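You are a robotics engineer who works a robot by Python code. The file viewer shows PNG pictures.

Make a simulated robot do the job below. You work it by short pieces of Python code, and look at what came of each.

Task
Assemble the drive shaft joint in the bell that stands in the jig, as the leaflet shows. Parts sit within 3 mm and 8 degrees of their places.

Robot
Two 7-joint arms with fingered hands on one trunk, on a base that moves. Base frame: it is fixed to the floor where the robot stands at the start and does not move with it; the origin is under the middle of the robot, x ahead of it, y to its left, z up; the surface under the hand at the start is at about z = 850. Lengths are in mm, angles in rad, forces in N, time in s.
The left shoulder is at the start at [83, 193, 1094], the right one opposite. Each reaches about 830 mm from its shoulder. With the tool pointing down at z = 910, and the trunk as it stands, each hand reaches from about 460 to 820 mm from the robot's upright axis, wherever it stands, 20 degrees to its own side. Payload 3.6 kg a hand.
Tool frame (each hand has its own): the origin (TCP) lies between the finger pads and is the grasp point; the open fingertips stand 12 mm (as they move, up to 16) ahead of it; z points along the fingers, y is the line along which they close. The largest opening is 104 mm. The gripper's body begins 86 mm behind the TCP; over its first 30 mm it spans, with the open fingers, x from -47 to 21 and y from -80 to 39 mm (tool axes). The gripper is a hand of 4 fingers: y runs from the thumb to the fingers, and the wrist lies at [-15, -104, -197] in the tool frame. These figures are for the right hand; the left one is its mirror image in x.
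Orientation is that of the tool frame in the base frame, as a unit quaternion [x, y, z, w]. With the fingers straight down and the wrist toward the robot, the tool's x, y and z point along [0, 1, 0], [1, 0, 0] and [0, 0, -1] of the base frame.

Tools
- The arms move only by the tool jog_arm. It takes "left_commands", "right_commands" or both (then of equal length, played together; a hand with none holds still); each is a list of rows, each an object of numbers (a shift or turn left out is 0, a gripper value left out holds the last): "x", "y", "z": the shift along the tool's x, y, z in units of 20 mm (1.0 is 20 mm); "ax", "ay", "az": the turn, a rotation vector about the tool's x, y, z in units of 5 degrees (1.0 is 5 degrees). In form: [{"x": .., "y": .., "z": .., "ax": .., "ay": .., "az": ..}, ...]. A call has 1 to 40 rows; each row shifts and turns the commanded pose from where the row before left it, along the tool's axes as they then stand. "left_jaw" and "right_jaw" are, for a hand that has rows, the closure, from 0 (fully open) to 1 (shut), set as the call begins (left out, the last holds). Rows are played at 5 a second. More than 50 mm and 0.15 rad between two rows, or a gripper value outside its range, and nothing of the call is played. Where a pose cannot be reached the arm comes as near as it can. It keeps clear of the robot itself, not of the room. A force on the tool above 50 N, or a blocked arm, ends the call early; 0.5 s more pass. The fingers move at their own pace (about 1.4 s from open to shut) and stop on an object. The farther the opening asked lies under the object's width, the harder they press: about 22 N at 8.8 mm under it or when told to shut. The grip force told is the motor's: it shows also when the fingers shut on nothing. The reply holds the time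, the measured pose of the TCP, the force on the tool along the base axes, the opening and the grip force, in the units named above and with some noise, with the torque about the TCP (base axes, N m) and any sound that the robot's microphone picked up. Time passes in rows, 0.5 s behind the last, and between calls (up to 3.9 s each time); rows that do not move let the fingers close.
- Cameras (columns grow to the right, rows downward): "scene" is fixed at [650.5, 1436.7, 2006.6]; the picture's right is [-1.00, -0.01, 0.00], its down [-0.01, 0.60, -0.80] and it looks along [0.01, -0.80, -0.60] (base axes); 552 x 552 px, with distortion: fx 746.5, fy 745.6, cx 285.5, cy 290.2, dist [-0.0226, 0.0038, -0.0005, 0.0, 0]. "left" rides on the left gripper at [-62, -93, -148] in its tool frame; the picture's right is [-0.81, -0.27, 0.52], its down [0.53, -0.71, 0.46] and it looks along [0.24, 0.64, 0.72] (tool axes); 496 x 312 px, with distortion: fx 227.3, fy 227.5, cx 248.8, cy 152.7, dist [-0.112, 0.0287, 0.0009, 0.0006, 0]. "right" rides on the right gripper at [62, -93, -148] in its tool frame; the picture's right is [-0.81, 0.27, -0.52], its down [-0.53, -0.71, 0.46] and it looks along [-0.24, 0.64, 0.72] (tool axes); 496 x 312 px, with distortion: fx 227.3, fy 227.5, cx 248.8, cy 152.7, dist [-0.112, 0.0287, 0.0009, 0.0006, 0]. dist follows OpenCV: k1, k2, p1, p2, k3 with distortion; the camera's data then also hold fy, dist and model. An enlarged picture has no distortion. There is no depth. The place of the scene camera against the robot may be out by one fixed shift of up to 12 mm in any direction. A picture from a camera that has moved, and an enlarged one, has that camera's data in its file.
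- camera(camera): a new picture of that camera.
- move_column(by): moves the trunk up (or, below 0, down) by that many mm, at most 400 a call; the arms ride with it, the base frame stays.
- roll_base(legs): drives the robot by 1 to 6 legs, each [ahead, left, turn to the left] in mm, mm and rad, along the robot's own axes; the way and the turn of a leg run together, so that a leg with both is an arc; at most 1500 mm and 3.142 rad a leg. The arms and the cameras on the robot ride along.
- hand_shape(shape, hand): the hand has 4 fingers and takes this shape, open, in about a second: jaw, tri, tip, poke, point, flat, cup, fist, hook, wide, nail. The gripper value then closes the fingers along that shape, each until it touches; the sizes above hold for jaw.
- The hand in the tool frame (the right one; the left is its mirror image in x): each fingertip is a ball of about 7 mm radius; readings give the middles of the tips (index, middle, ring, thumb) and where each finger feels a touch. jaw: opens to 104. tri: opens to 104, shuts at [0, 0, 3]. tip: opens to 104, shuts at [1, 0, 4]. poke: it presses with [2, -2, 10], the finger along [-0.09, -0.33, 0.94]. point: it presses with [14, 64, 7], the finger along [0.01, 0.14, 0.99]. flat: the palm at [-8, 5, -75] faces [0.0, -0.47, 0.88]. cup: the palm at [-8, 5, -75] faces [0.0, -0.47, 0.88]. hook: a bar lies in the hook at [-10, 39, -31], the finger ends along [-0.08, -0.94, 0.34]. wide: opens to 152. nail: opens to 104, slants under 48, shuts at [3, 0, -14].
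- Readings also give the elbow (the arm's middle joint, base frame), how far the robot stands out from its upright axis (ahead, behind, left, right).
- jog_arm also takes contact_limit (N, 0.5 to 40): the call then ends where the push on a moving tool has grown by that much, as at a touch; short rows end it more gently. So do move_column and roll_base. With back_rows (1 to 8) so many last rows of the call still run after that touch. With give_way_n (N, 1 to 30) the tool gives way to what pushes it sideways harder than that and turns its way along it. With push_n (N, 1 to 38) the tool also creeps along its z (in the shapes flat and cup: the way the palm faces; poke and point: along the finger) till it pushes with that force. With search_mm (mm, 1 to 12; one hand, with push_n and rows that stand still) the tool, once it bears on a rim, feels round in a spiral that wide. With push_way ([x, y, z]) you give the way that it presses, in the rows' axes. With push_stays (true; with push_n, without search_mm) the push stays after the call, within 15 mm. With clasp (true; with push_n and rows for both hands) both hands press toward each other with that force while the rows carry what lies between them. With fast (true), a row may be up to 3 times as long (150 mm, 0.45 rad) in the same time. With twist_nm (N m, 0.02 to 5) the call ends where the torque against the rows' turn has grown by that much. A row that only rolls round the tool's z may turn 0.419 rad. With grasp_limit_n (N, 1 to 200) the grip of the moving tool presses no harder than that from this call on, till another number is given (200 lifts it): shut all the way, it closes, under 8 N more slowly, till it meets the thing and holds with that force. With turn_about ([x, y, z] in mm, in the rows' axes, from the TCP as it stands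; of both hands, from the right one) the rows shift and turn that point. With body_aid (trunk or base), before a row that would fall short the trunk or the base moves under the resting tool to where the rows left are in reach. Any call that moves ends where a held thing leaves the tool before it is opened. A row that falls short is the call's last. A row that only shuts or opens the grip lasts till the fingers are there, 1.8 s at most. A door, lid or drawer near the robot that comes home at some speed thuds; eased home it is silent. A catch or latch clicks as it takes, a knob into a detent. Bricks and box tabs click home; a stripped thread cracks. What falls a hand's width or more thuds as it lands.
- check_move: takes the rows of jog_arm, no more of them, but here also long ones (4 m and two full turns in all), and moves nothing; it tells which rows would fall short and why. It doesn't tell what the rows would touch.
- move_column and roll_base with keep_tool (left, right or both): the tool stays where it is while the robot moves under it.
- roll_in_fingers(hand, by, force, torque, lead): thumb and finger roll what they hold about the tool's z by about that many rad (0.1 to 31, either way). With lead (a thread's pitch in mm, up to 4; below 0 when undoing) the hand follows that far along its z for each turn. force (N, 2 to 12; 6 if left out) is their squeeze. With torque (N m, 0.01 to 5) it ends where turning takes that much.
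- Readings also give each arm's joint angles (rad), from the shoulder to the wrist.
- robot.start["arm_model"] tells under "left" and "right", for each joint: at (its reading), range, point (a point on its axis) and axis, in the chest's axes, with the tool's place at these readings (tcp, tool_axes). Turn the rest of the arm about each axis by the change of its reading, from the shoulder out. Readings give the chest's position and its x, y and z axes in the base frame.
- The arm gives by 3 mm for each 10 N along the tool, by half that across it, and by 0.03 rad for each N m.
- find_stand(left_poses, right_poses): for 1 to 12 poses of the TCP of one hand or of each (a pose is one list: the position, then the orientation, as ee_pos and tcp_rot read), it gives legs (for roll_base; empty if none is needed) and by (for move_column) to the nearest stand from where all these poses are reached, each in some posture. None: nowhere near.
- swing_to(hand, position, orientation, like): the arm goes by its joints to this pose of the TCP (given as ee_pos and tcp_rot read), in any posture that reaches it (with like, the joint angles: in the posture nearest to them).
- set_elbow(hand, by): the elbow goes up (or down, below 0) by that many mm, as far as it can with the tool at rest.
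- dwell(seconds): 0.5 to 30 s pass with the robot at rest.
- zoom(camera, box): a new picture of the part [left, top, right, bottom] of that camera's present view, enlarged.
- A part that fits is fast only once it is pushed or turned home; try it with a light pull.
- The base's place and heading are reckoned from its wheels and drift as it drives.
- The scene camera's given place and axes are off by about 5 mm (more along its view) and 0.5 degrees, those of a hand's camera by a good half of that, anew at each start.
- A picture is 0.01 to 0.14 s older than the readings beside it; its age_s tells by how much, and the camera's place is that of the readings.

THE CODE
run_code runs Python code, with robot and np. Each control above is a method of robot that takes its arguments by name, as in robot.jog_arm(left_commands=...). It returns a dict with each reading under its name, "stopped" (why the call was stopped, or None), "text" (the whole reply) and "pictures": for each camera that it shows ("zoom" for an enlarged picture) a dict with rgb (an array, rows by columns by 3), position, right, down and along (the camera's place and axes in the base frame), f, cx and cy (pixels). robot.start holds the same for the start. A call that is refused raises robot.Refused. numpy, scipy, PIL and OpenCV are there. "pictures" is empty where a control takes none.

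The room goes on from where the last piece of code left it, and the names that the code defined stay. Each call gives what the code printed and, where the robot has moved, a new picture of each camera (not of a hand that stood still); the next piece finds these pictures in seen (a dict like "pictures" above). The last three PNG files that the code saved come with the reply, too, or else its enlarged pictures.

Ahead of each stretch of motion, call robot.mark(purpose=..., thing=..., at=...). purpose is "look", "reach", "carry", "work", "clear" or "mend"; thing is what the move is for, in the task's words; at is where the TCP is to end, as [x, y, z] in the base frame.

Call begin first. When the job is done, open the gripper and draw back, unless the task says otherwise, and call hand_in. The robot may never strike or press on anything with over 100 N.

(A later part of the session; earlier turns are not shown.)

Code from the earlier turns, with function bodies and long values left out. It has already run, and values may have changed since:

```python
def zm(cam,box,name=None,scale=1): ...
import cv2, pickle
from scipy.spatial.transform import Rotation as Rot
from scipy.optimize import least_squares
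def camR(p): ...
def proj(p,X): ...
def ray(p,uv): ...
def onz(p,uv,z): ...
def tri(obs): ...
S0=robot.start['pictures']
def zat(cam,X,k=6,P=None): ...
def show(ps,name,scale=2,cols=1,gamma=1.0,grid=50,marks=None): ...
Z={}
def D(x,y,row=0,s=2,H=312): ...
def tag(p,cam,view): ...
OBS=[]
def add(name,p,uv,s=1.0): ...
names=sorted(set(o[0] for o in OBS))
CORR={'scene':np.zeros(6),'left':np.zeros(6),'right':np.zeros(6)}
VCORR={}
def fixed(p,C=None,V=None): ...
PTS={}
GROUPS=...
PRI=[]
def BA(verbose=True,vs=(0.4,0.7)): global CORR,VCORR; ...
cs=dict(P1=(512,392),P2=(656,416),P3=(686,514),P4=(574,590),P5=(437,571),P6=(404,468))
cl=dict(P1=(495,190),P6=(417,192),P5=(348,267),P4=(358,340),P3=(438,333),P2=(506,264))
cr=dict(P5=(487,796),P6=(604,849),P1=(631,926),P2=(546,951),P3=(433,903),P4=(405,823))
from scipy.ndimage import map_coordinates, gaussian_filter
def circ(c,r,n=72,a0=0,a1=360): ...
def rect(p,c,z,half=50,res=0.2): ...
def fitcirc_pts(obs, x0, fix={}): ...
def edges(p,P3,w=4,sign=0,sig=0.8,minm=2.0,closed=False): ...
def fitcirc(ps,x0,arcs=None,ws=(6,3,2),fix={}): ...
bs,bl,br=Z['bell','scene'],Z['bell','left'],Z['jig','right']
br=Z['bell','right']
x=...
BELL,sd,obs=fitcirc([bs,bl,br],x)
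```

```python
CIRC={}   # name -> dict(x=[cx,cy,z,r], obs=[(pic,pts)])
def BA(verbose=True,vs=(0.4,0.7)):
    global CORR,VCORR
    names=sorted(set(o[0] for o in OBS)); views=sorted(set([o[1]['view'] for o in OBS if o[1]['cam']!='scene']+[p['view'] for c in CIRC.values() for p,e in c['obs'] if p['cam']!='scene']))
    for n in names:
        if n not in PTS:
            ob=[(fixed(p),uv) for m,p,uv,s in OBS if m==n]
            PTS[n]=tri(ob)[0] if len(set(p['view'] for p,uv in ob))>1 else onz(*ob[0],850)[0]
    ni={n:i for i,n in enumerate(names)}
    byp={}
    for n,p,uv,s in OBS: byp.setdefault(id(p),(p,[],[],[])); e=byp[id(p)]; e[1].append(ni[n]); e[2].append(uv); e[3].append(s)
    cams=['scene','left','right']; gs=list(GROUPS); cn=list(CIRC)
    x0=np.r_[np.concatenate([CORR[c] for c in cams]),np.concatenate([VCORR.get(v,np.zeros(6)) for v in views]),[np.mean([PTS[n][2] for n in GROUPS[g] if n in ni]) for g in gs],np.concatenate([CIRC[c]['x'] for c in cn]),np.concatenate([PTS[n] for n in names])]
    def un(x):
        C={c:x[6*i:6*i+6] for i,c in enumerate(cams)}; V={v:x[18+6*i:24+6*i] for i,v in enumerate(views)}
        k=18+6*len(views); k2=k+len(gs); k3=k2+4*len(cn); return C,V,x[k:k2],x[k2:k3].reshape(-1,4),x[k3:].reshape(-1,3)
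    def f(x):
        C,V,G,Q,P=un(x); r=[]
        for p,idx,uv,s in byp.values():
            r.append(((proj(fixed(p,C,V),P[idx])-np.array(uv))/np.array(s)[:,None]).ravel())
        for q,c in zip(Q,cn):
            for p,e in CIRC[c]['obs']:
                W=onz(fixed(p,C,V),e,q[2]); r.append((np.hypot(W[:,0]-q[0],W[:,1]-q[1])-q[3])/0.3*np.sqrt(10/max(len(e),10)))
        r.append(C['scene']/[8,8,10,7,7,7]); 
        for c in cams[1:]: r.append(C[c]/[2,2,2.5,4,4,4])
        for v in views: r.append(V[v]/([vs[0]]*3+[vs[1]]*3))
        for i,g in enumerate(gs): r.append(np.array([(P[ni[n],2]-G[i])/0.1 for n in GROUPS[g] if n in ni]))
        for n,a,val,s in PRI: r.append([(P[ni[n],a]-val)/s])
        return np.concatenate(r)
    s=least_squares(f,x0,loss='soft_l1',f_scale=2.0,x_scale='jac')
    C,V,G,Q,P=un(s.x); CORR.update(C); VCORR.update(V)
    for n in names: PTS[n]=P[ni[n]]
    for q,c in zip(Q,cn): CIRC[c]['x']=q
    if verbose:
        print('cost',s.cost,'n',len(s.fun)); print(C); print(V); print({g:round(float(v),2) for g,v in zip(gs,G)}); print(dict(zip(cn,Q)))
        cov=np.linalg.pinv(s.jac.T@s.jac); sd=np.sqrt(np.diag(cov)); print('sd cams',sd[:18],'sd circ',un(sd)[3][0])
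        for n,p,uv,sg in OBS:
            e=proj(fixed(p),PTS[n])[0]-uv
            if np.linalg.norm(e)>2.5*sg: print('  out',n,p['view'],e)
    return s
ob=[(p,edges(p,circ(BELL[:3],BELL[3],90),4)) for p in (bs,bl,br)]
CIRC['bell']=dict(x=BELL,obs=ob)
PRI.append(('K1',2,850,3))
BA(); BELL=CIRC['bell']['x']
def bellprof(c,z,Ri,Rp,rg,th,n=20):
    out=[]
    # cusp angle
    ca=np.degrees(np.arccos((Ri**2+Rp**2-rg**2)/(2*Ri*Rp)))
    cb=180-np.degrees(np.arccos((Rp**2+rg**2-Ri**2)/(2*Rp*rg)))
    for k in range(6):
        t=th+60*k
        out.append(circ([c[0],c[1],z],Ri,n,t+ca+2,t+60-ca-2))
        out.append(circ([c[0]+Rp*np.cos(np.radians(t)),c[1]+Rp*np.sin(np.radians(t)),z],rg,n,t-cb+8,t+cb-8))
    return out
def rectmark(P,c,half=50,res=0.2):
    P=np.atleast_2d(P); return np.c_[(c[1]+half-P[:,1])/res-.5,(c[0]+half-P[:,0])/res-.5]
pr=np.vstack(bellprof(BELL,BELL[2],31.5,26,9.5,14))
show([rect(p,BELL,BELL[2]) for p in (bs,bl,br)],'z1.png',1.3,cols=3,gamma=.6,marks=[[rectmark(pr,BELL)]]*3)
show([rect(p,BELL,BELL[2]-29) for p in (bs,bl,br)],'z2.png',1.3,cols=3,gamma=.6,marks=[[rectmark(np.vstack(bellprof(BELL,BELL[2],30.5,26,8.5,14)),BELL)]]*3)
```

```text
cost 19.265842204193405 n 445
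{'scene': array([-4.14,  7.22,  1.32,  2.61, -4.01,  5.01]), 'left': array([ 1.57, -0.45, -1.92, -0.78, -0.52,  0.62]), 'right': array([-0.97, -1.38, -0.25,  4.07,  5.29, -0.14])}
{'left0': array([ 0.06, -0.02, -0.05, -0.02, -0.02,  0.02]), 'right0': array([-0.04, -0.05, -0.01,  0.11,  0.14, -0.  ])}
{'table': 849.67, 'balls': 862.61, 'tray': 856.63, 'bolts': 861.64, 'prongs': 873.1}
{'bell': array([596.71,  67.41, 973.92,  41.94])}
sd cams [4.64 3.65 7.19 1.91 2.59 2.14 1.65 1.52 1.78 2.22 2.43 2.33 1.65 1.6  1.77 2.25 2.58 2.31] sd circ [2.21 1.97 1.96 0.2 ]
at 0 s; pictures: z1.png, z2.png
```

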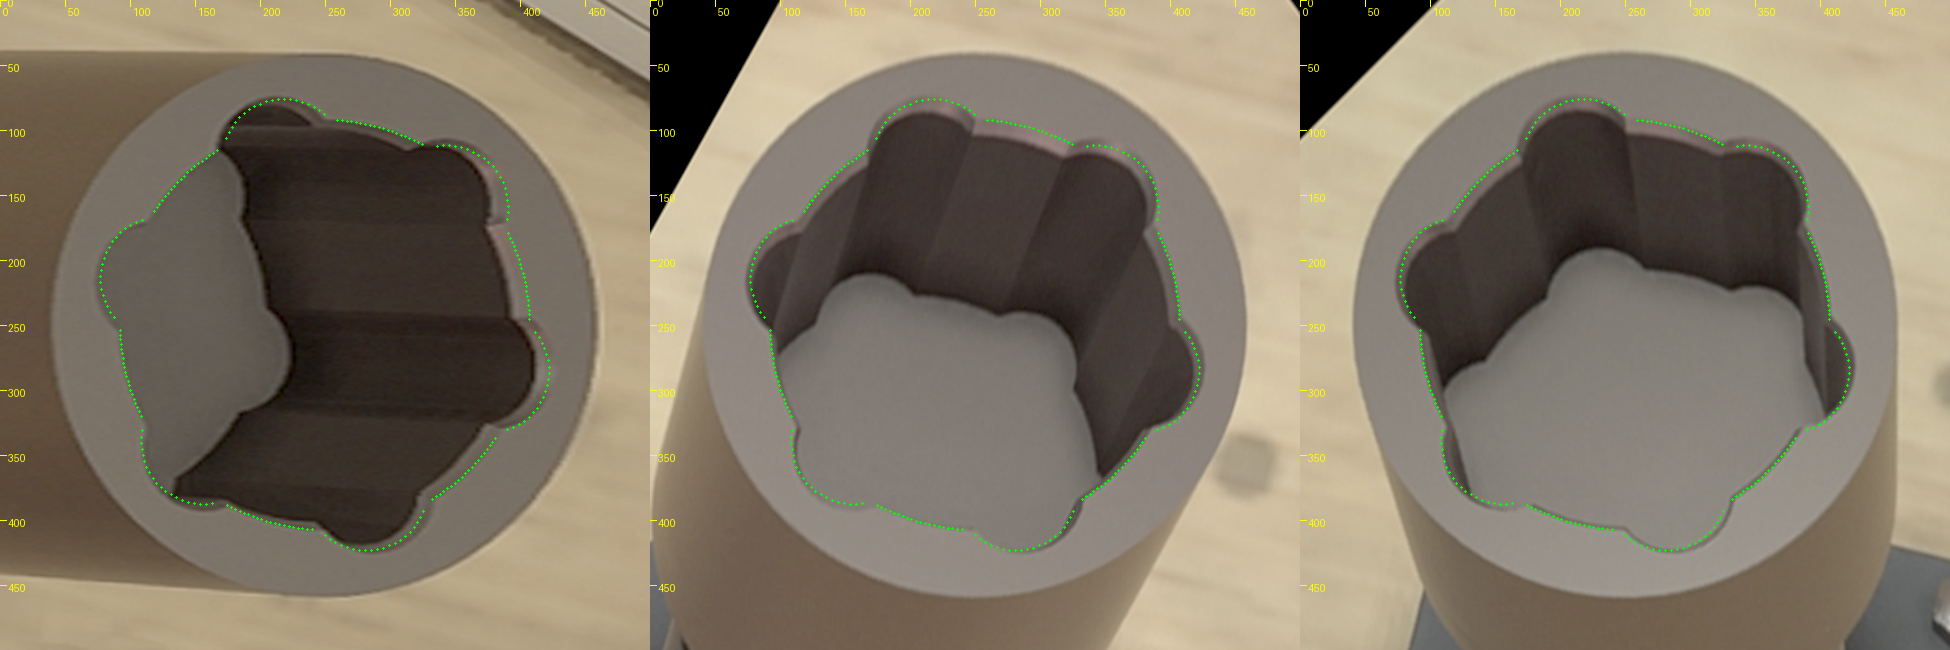

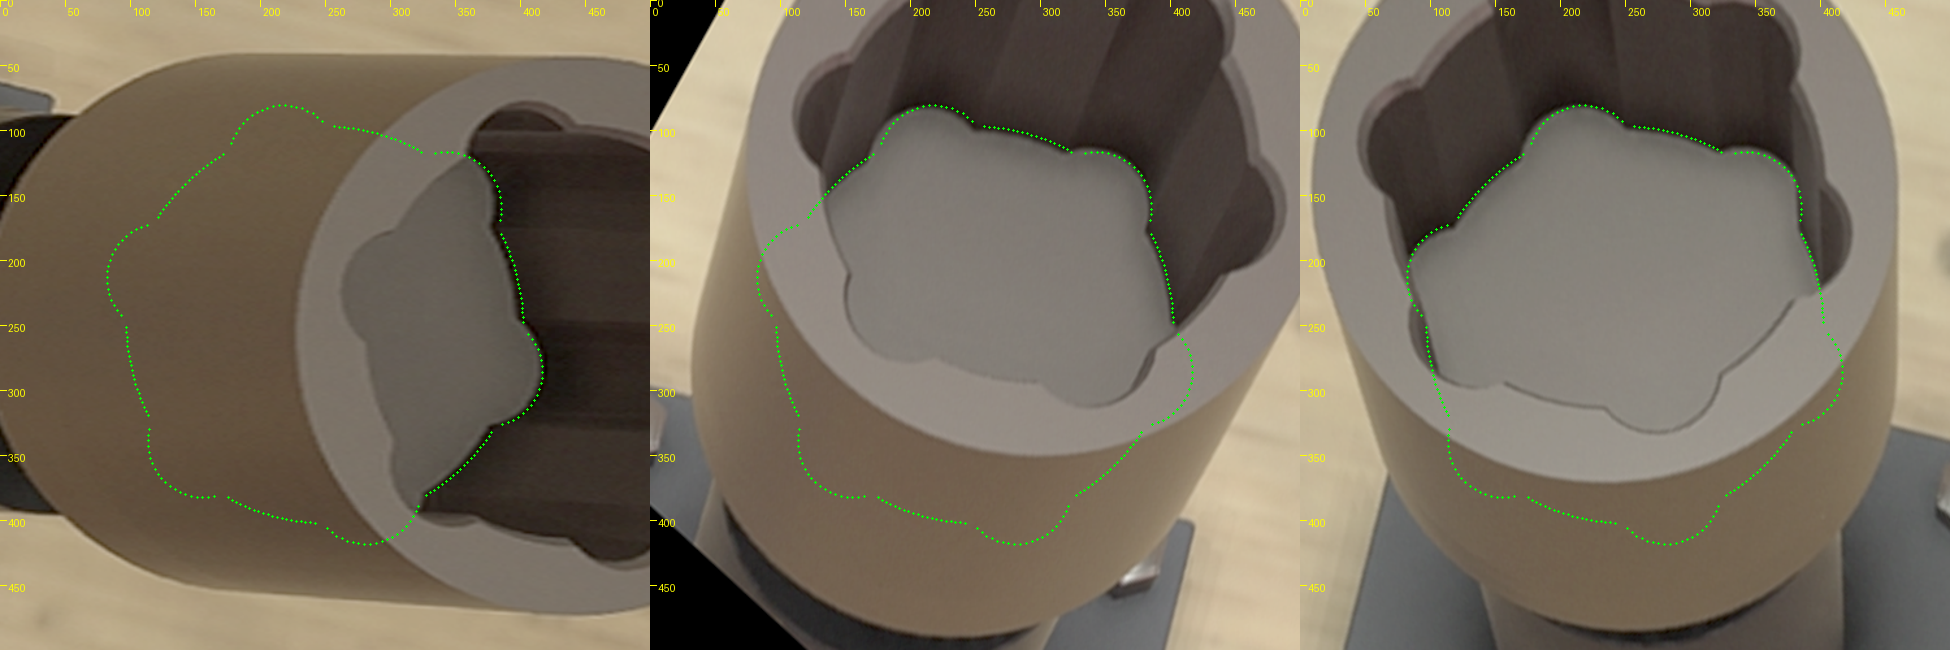

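```python
def sdf_bell(P,c,Ri,Rp,rg,th):
    d=P[:,:2]-c[:2]; r=np.hypot(*d.T); a=(np.degrees(np.arctan2(d[:,1],d[:,0]))-th+30)%60-30
    g=np.hypot(r*np.cos(np.radians(a))-Rp,r*np.sin(np.radians(a)))-rg
    return np.minimum(r-Ri,g)
def fitbell(ps,z0,x0,far=70):
    x=np.array([z0]+list(x0),float)
    for w in (3,2):
        ob=[]
        for p in ps:
            d=BELL[:2]-fixed(p)['position'][:2]; d/=np.linalg.norm(d); E=[]
            for seg in bellprof(BELL,x[0],*x[1:]):
                m=seg[:,:2].mean(0)-BELL[:2]
                if m@d/np.linalg.norm(m)>np.cos(np.radians(far)): E.append(edges(p,seg,w))
            ob.append((p,np.vstack(E)))
        s=least_squares(lambda x:np.concatenate([sdf_bell(onz(fixed(p),e,x[0]),BELL,*x[1:]) for p,e in ob]),x,loss='soft_l1',f_scale=.2); x=s.x
    return x,np.std(s.fun)
print('floor',fitbell([bs,bl,br],BELL[2]-28.5,[30.3,26,8.5,14.3],55))
print('chamfer foot',fitbell([bs,bl,br],BELL[2]-1.5,[30.3,26,8.5,14.3],60))
T=849.7
P=np.array([PTS['P%d'%i] for i in range(1,7)]); c=P.mean(0); d=P-c
print('cage',c,np.hypot(d[:,0],d[:,1]),np.degrees(np.arctan2(d[:,1],d[:,0]))%60)
cg=[Z['cage',k] for k in ('scene','left','right')]
print('cage outer top far',fitcirc(cg,[c[0],c[1],T+4,29.5],['far']*3,ws=(3,2))[:2])
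print('cage outer bottom near',fitcirc(cg,[c[0],c[1],T,29.5],['near']*3,ws=(3,2),fix={2:T})[:2])
show([Z['ring','scene']],'z1.png',2,gamma=.7)
show([Z['ring','left'],Z['ring','right']],'z2.png',2,gamma=.7)
show([Z['boot','scene'],Z['band','scene']],'z3.png',1.8,cols=2,gamma=.55)
```

```text
floor (array([944.1 ,  30.44,  26.09,   8.94,  16.04]), np.float64(0.1114968241590008))
chamfer foot (array([972.69,  30.47,  25.86,   9.16,  15.83]), np.float64(0.08651028096541345))
cage [819.41 294.   873.1 ] [26.83 26.52 26.2  26.36 26.71 26.73] [47.66 46.38 48.05 46.89 49.28 46.74]
cage outer top far (array([819.63, 294.13, 853.84,  29.8 ]), np.float64(0.4234081621895136))
cage outer bottom near (array([819.56, 293.95, 849.7 ,  29.65]), np.float64(0.4060694538765055))
at 0 s; pictures: z1.png, z2.png, z3.png
```

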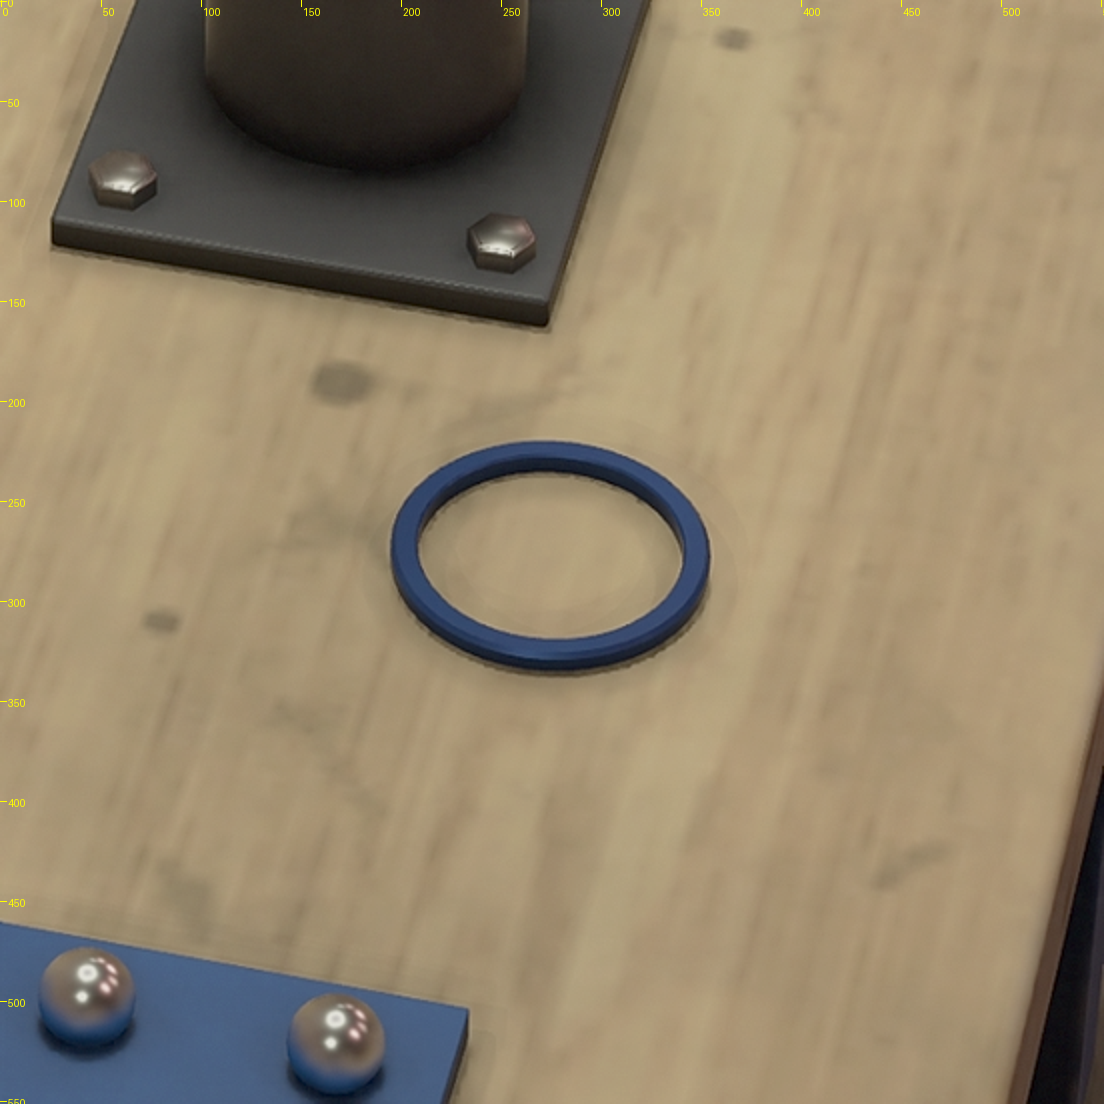

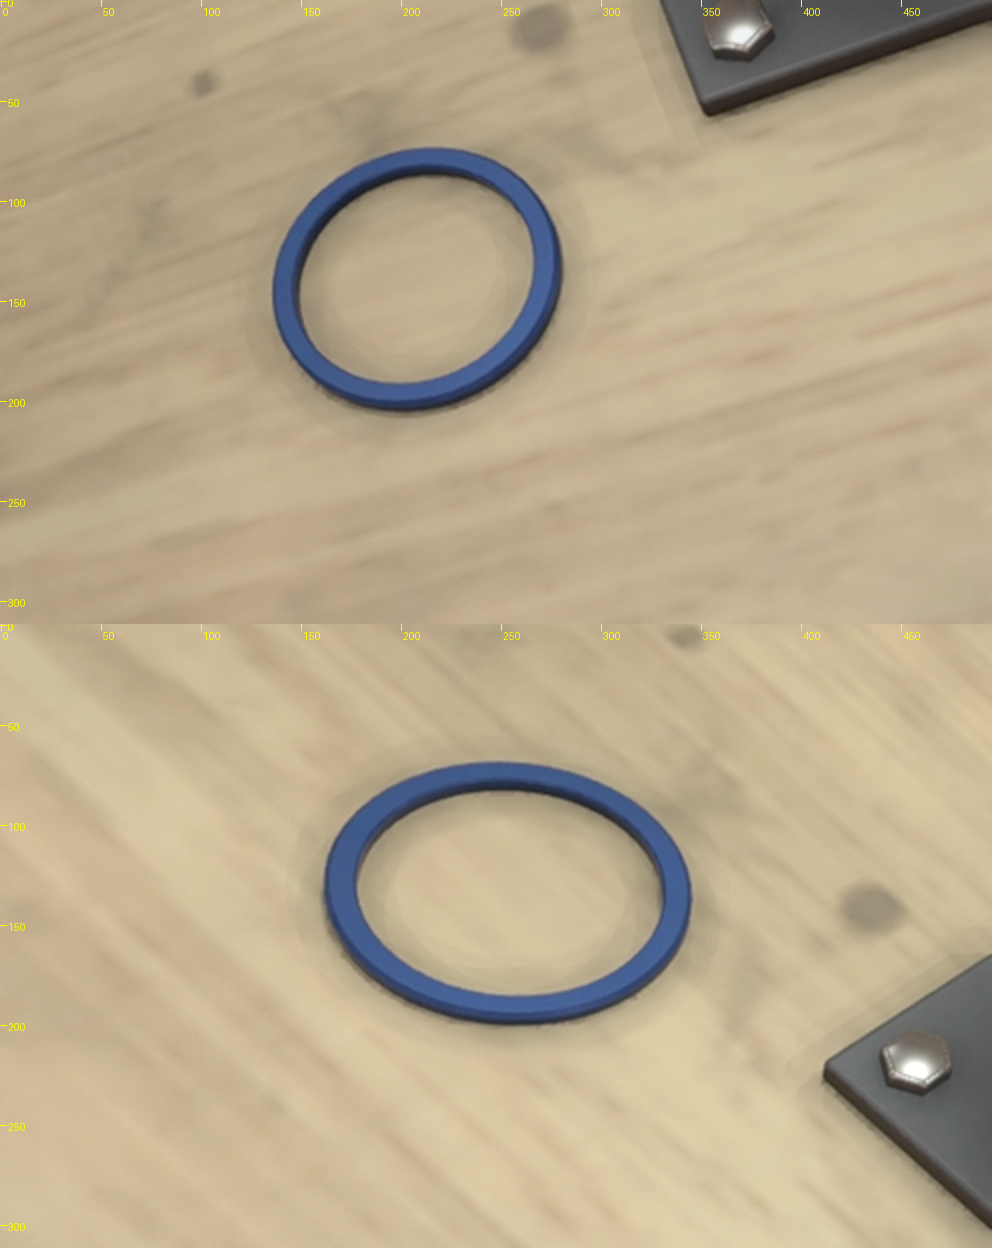

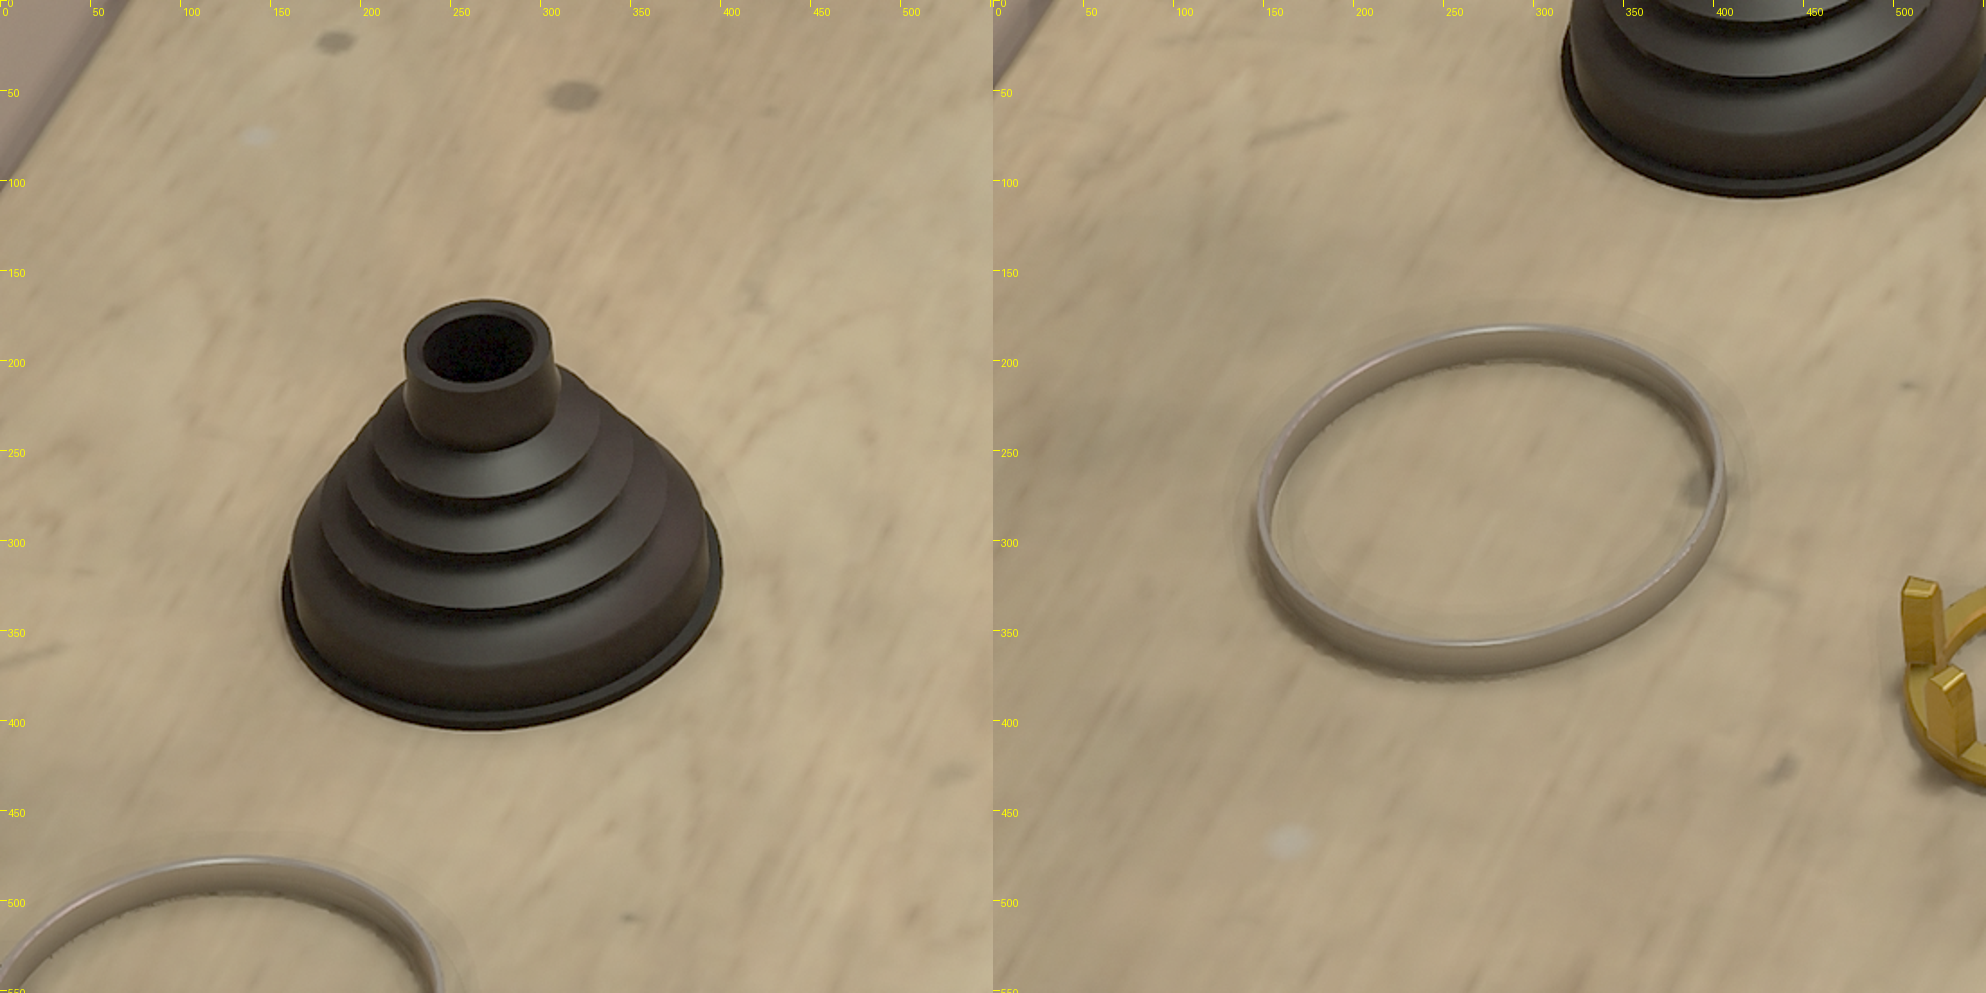

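```python
rg=[Z['ring',k] for k in ('scene','left','right')]
c=onz(fixed(rg[0]),D(550,555),T+2)[0]; print(c)
xo,sd,_=fitcirc(rg,[c[0],c[1],T+4,29.5],['far']*3,ws=(4,3,2)); print('ring outer top',xo,sd)
print('ring outer bottom',fitcirc(rg,[xo[0],xo[1],T,29.5],['near']*3,ws=(3,2))[:2])
print('ring inner top',fitcirc(rg,[xo[0],xo[1],T+4,25],['near']*3,ws=(3,2))[:2])
print('ring inner bottom',fitcirc(rg,[xo[0],xo[1],T,25],['far']*3,ws=(3,2))[:2])
bt=[Z['boot',k] for k in ('scene','left','right')]
D18=lambda x,y:D(x,y,0,1.8)
x,sd=fitcirc_pts([(bt[0],[D18(404,350),D18(485,299),D18(552,340),D18(475,392)]),(bt[1],[D(323,222),D(405,155),D(431,180)]),(bt[2],[D(530,754,1),D(612,820,1),D(499,780,1)])],[890,110,920,15]); print('boot top',x,sd)
x1,sd,_=fitcirc(bt,x,['far']*3,ws=(3,2)); print(x1,sd)
x2,sd,_=fitcirc(bt,[x1[0],x1[1],x1[2],11.5],None,ws=(3,2)); print('hole',x2,sd)
x3,sd,_=fitcirc(bt,[x1[0],x1[1],T,47],['near']*3,ws=(5,3,2)); print('bottom',x3,sd)
def prof(p,c,uvs):
    # points on the near meridian -> (r,z)
    q=fixed(p); d=q['position'][:2]-c[:2]; L=np.linalg.norm(d); d/=L; return d
bd=[Z['band',k] for k in ('scene','left','right')]
x,sd=fitcirc_pts([(bd[0],[D18(1260-993.6,505),D18(1515-993.6,326),D18(1722-993.6,465),D18(1465-993.6,643)])],[930,240,T+8,46],fix={2:T+8}); print('band',x,sd)
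x4,sd,_=fitcirc(bd,x,['far']*3,ws=(3,2)); print('band top outer',x4,sd)
x5,sd,_=fitcirc(bd,[x4[0],x4[1],T,x4[3]-1.2],['far']*3,ws=(3,2)); print('band bottom inner',x5,sd)
rs=Z['race','scene']
def cyl(c,r,z0,z1): return np.vstack([circ([c[0],c[1],z0],r),circ([c[0],c[1],z1],r)])
cb=onz(fixed(rs),D(553,610),T)[0]; print('race bottom c',cb)
for h in (38,40,42,44): print(h,onz(fixed(rs),D(565.5,476),T+h)[0])
ps=Z['plug','scene']
for h in (20,22,24,26): print(h,onz(fixed(ps),D(558,502),T+h)[0], onz(fixed(ps),D(558,502),T+h)[0]-onz(fixed(ps),D(518,502),T+h)[0])
show([Z['plug','right']],'z1.png',2,gamma=.7)
m=[[proj(fixed(p),np.vstack([circ(x1[:3],x1[3]),circ([x1[0],x1[1],x1[2]-16],14.5),circ(x3[:3],x3[3]),circ([x1[0],x1[1],T+2],44.5),circ([x1[0],x1[1],T+14],44.5)]))] for p in bt]
show(bt[:1],'z2.png',2,gamma=.5,marks=m)
crop=lambda p,l,t,r,b:dict(p,rgb=p['rgb'][t:b,l:r].copy(),cx=p['cx']-l,cy=p['cy']-t)
rsc=crop(rs,210,205,350,345); psc=crop(ps,205,205,345,345)
show([rsc,psc],'z3.png',6,cols=2,gamma=.7,grid=10)
```

```text
[564.82 203.24 851.7 ]
ring outer top [564.8  203.08 853.18  30.01] 0.09586825221421164
ring outer bottom (array([564.8 , 203.14, 850.06,  29.96]), np.float64(0.09666388678208458))
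ring inner top (array([564.83, 203.08, 853.56,  24.89]), np.float64(0.08466192794721863))
ring inner bottom (array([564.83, 203.19, 849.67,  25.  ]), np.float64(0.10056033411565082))
boot top [896.28  97.76 916.85  15.75] 0.26427956921977674
[896.31  97.74 916.94  15.72] 0.3004152530726314
hole [896.39  97.75 915.9   11.81] 0.3385597518297965
bottom [896.32  97.67 849.12  48.39] 0.3529945914271074
band [939.23 242.86 857.7   46.95] 0.09550202930747595
band top outer [938.72 243.59 856.12  47.97] 0.5555837570733101
band bottom inner [938.46 243.17 849.8   46.27] 0.4881614880003866
race bottom c [ 380.94 -389.51  849.7 ]
38 [ 381.07 -388.75  887.7 ]
40 [ 381.57 -385.46  889.7 ]
42 [ 382.06 -382.17  891.7 ]
44 [ 382.55 -378.88  893.7 ]
20 [ 432.6  -170.41  869.7 ] [-8.76 -0.05  0.  ]
22 [ 432.99 -167.56  871.7 ] [-8.75 -0.05  0.  ]
24 [ 433.38 -164.71  873.7 ] [-8.73 -0.05  0.  ]
26 [ 433.78 -161.86  875.7 ] [-8.72 -0.05  0.  ]
at 0 s; pictures: z1.png, z2.png, z3.png
```

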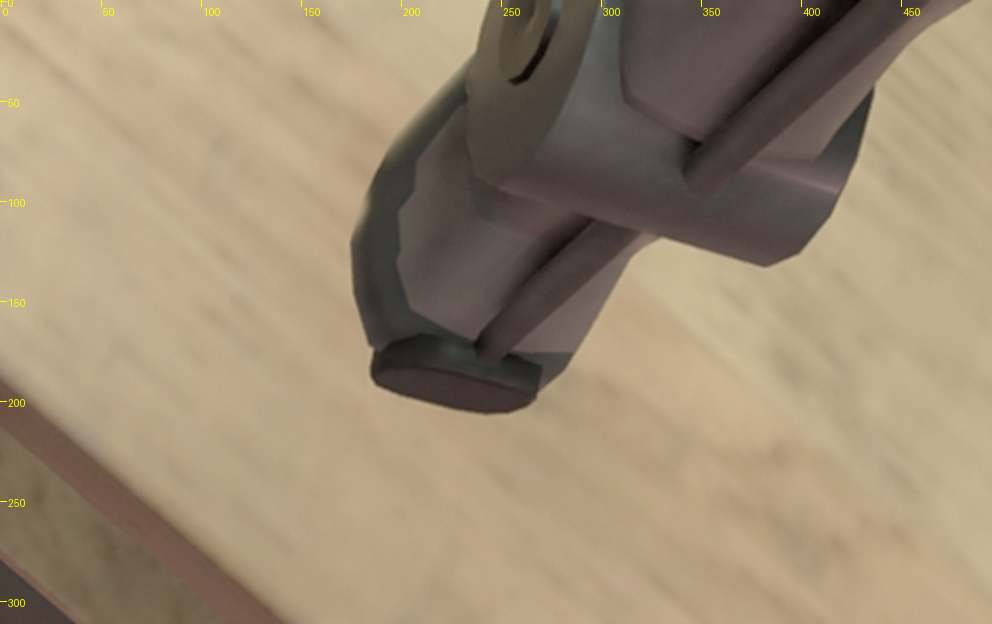

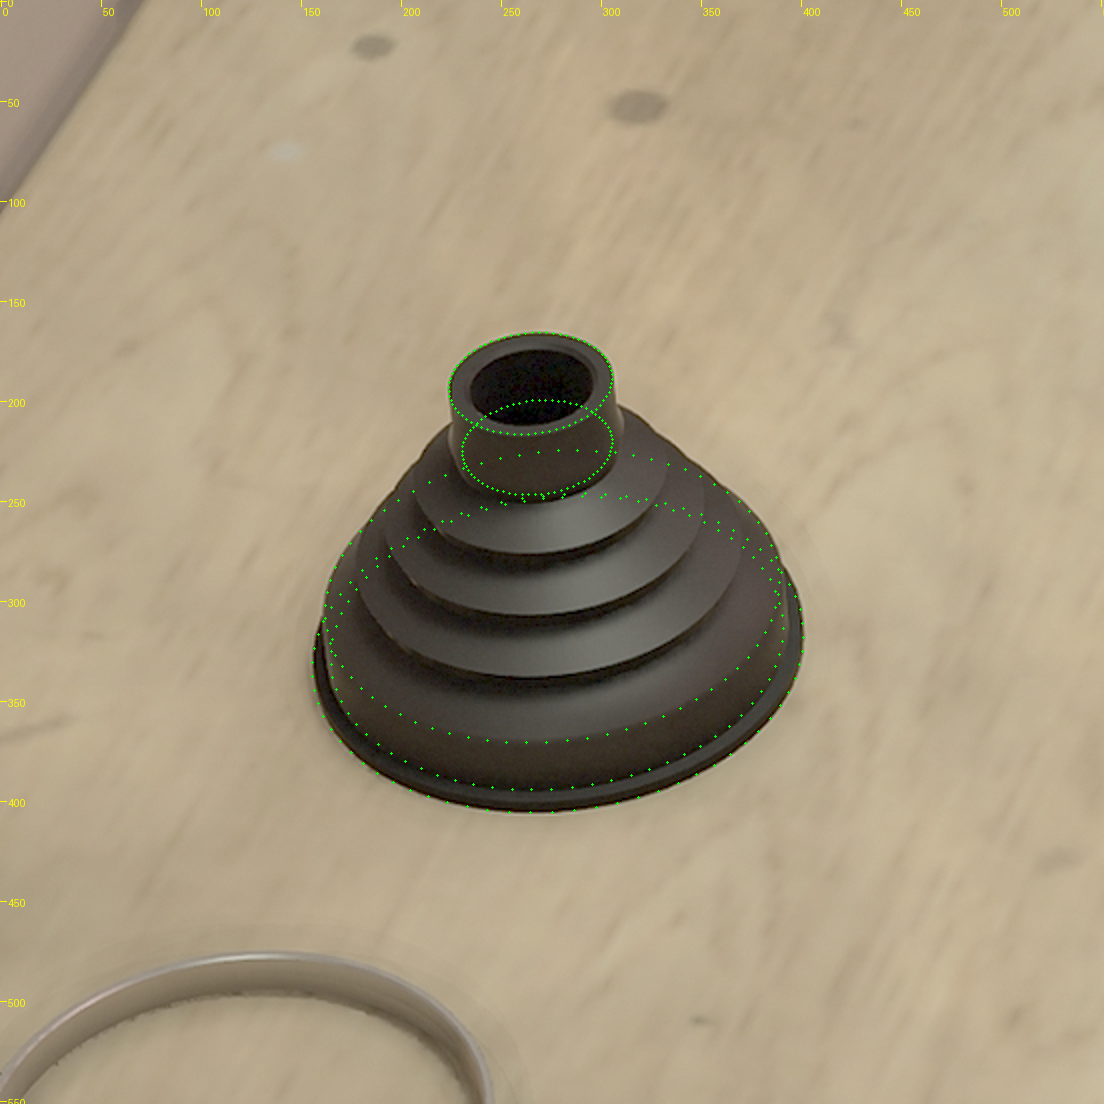

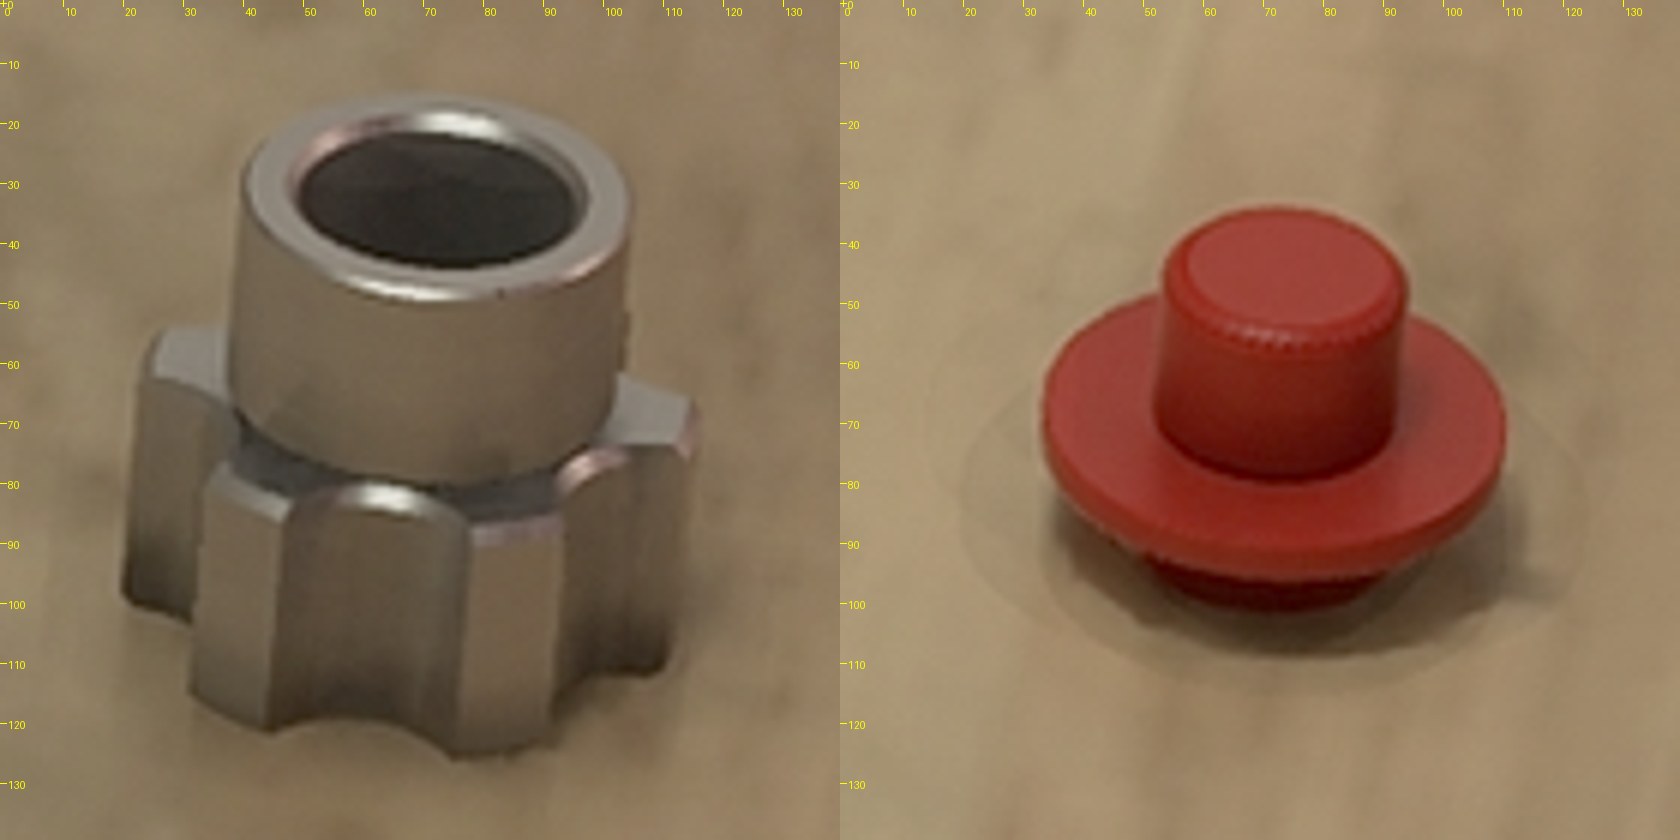

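```python
D6=lambda x,y:D(x,y,0,6)
B=onz(fixed(rsc),[D6(*u) for u in [(122,592),(191,690),(268,732),(452,758),(550,745),(665,670)]],T+0.5); print(B)
s=least_squares(lambda x:np.hypot(B[:,0]-x[0],B[:,1]-x[1])-x[2],[381,-388,22]); print(s.x,s.fun); d=B[:,:2]-s.x[:2]; print(np.degrees(np.arctan2(d[:,1],d[:,0])))
def raceprof(c,z,th,Ro=22.5,Rp=26,rg=9,n=12):
    out=[]
    ca=np.degrees(np.arccos((Ro**2+Rp**2-rg**2)/(2*Ro*Rp))); cb=np.degrees(np.arccos((Rp**2+rg**2-Ro**2)/(2*Rp*rg)))
    for k in range(6):
        t=th+60*k
        out.append(circ([c[0],c[1],z],Ro,n//2,t+ca,t+60-ca))
        out.append(circ([c[0]+Rp*np.cos(np.radians(t)),c[1]+Rp*np.sin(np.radians(t)),z],rg,n,t+180-cb,t+180+cb))
    return out
c=[381.5,-386.5]
mk=np.vstack(raceprof(c,T,29)+raceprof(c,T+21,29)+[circ([*c,T+40],15.3),circ([*c,T+22],15.3),circ([*c,T+39],11.3)])
c2=[433.4,-164.5]
mk2=np.vstack([circ([*c2,T+24],8),circ([*c2,T+11],8.8),circ([*c2,T+11],16.5),circ([*c2,T+8],16.5),circ([*c2,T],11)])
show([rsc,psc],'z3.png',6,cols=2,gamma=.7,grid=10,marks=[[proj(fixed(rsc),mk)],[proj(fixed(psc),mk2)]])
# leaflet corners, bench edges
sc=fixed(S0['scene'])
print('leaflet foot',onz(sc,[(296,281),(369,212),(236,263)],T))
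print('bench edge',onz(sc,[(422,200),(345,545),(14,513),(233,180)],T))
print('H',onz(sc,[(348,290),(376,300)],T))
```

```text
[[ 403.11 -389.83  850.2 ]
 [ 398.95 -375.22  850.2 ]
 [ 393.42 -369.02  850.2 ]
 [ 379.2  -365.25  850.2 ]
 [ 371.23 -367.2   850.2 ]
 [ 360.91 -378.35  850.2 ]]
[ 380.92 -387.34   22.11] [ 0.22 -0.38  0.07  0.05  0.24 -0.18]
[ -6.39  33.91  55.68  94.45 115.68 155.8 ]
leaflet foot [[ 657.32 -126.37  849.7 ]
 [ 441.49 -474.44  849.7 ]
 [ 819.17 -207.44  849.7 ]]
bench edge [[ 274.79 -545.93  849.7 ]
 [ 568.27  660.99  849.7 ]
 [1175.21  600.81  849.7 ]
 [ 860.04 -670.19  849.7 ]]
H [[524.1  -88.17 849.7 ]
 [455.92 -46.71 849.7 ]]
at 0 s; pictures: z3.png
```

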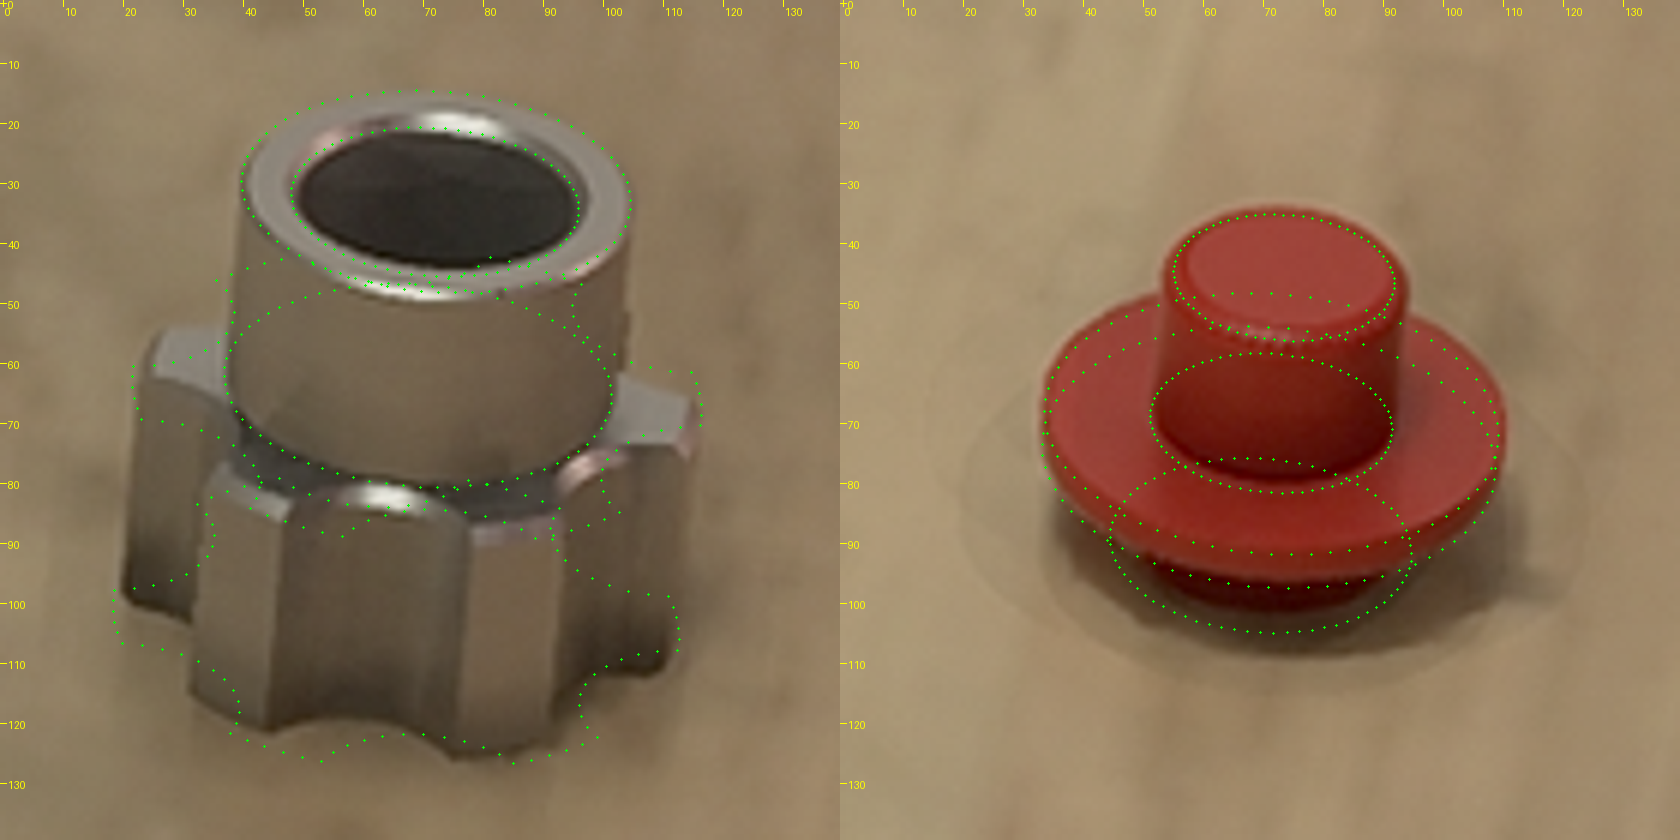

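```python
R0=np.array([[0,1,0],[1,0,0],[0,0,-1.]])
def RY(yaw,tilt=0): return Rot.from_euler('z',yaw,degrees=True).as_matrix()@R0@Rot.from_euler('x',tilt,degrees=True).as_matrix()
def pose(p,yaw,tilt=0): return [float(v) for v in list(p)+list(Rot.from_matrix(RY(yaw,tilt)).as_quat())]
Lp=dict(cage=pose([819,294,873],-12.5),bell=pose([597,67,1000],-14),ball1=pose([695,319,866],0),ball6=pose([619,385,866],0),b46=pose([580,85,985],40),b74=pose([622,74,985],-70),ring=pose([565,203,860],-14),boot=pose([896,98,912],-10),bootb=pose([597,67,1050],-10),band=pose([939,243,860],0),bandb=pose([597,67,1070],0))
Rp=dict(race=pose([381,-387,885],-14),bell=pose([597,67,1000],-14),plug=pose([433,-165,870],0),plugb=pose([597,67,1060],20))
def fs(l=None,r=None):
    kw={}
    if l: kw['left_poses']=l
    if r: kw['right_poses']=r
    try:
        a=robot.find_stand(**kw); return a['text']
    except robot.Refused as e: return 'REF '+str(e)
for k,v in Lp.items(): print('L',k,fs([v]))
for k,v in Rp.items(): print('R',k,fs(None,[v]))
print('Lall',fs(list(Lp.values())))
print('all',fs(list(Lp.values()),list(Rp.values())))
```

```text
L cage legs: [[150.0, 75.0, 0.0]]
by: -100.0
L bell legs: []
by: 0.0
L ball1 legs: [[75.0, 0.0, 0.0]]
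by: 0.0
L ball6 legs: []
by: 0.0
L b46 legs: []
by: 0.0
L b74 legs: [[75.0, 0.0, 0.0]]
by: 0.0
L ring legs: []
by: 0.0
L boot legs: [[225.0, -75.0, 0.0]]
by: -100.0
L bootb legs: []
by: 0.0
L band legs: [[300.0, 0.0, 0.0]]
by: 0.0
L bandb legs: []
by: 0.0
R race legs: []
by: 0.0
R bell legs: [[0.0, 75.0, 0.0]]
by: 0.0
R plug legs: []
by: 0.0
R plugb legs: [[75.0, 0.0, 0.0]]
by: 0.0
Lall legs: [[225.0, -150.0, 0.0]]
by: -100.0
all legs: [[300.0, 150.0, 0.0], [0.0, 0.0, -0.262]]
by: 200.0
at 0 s; pictures: scene
```

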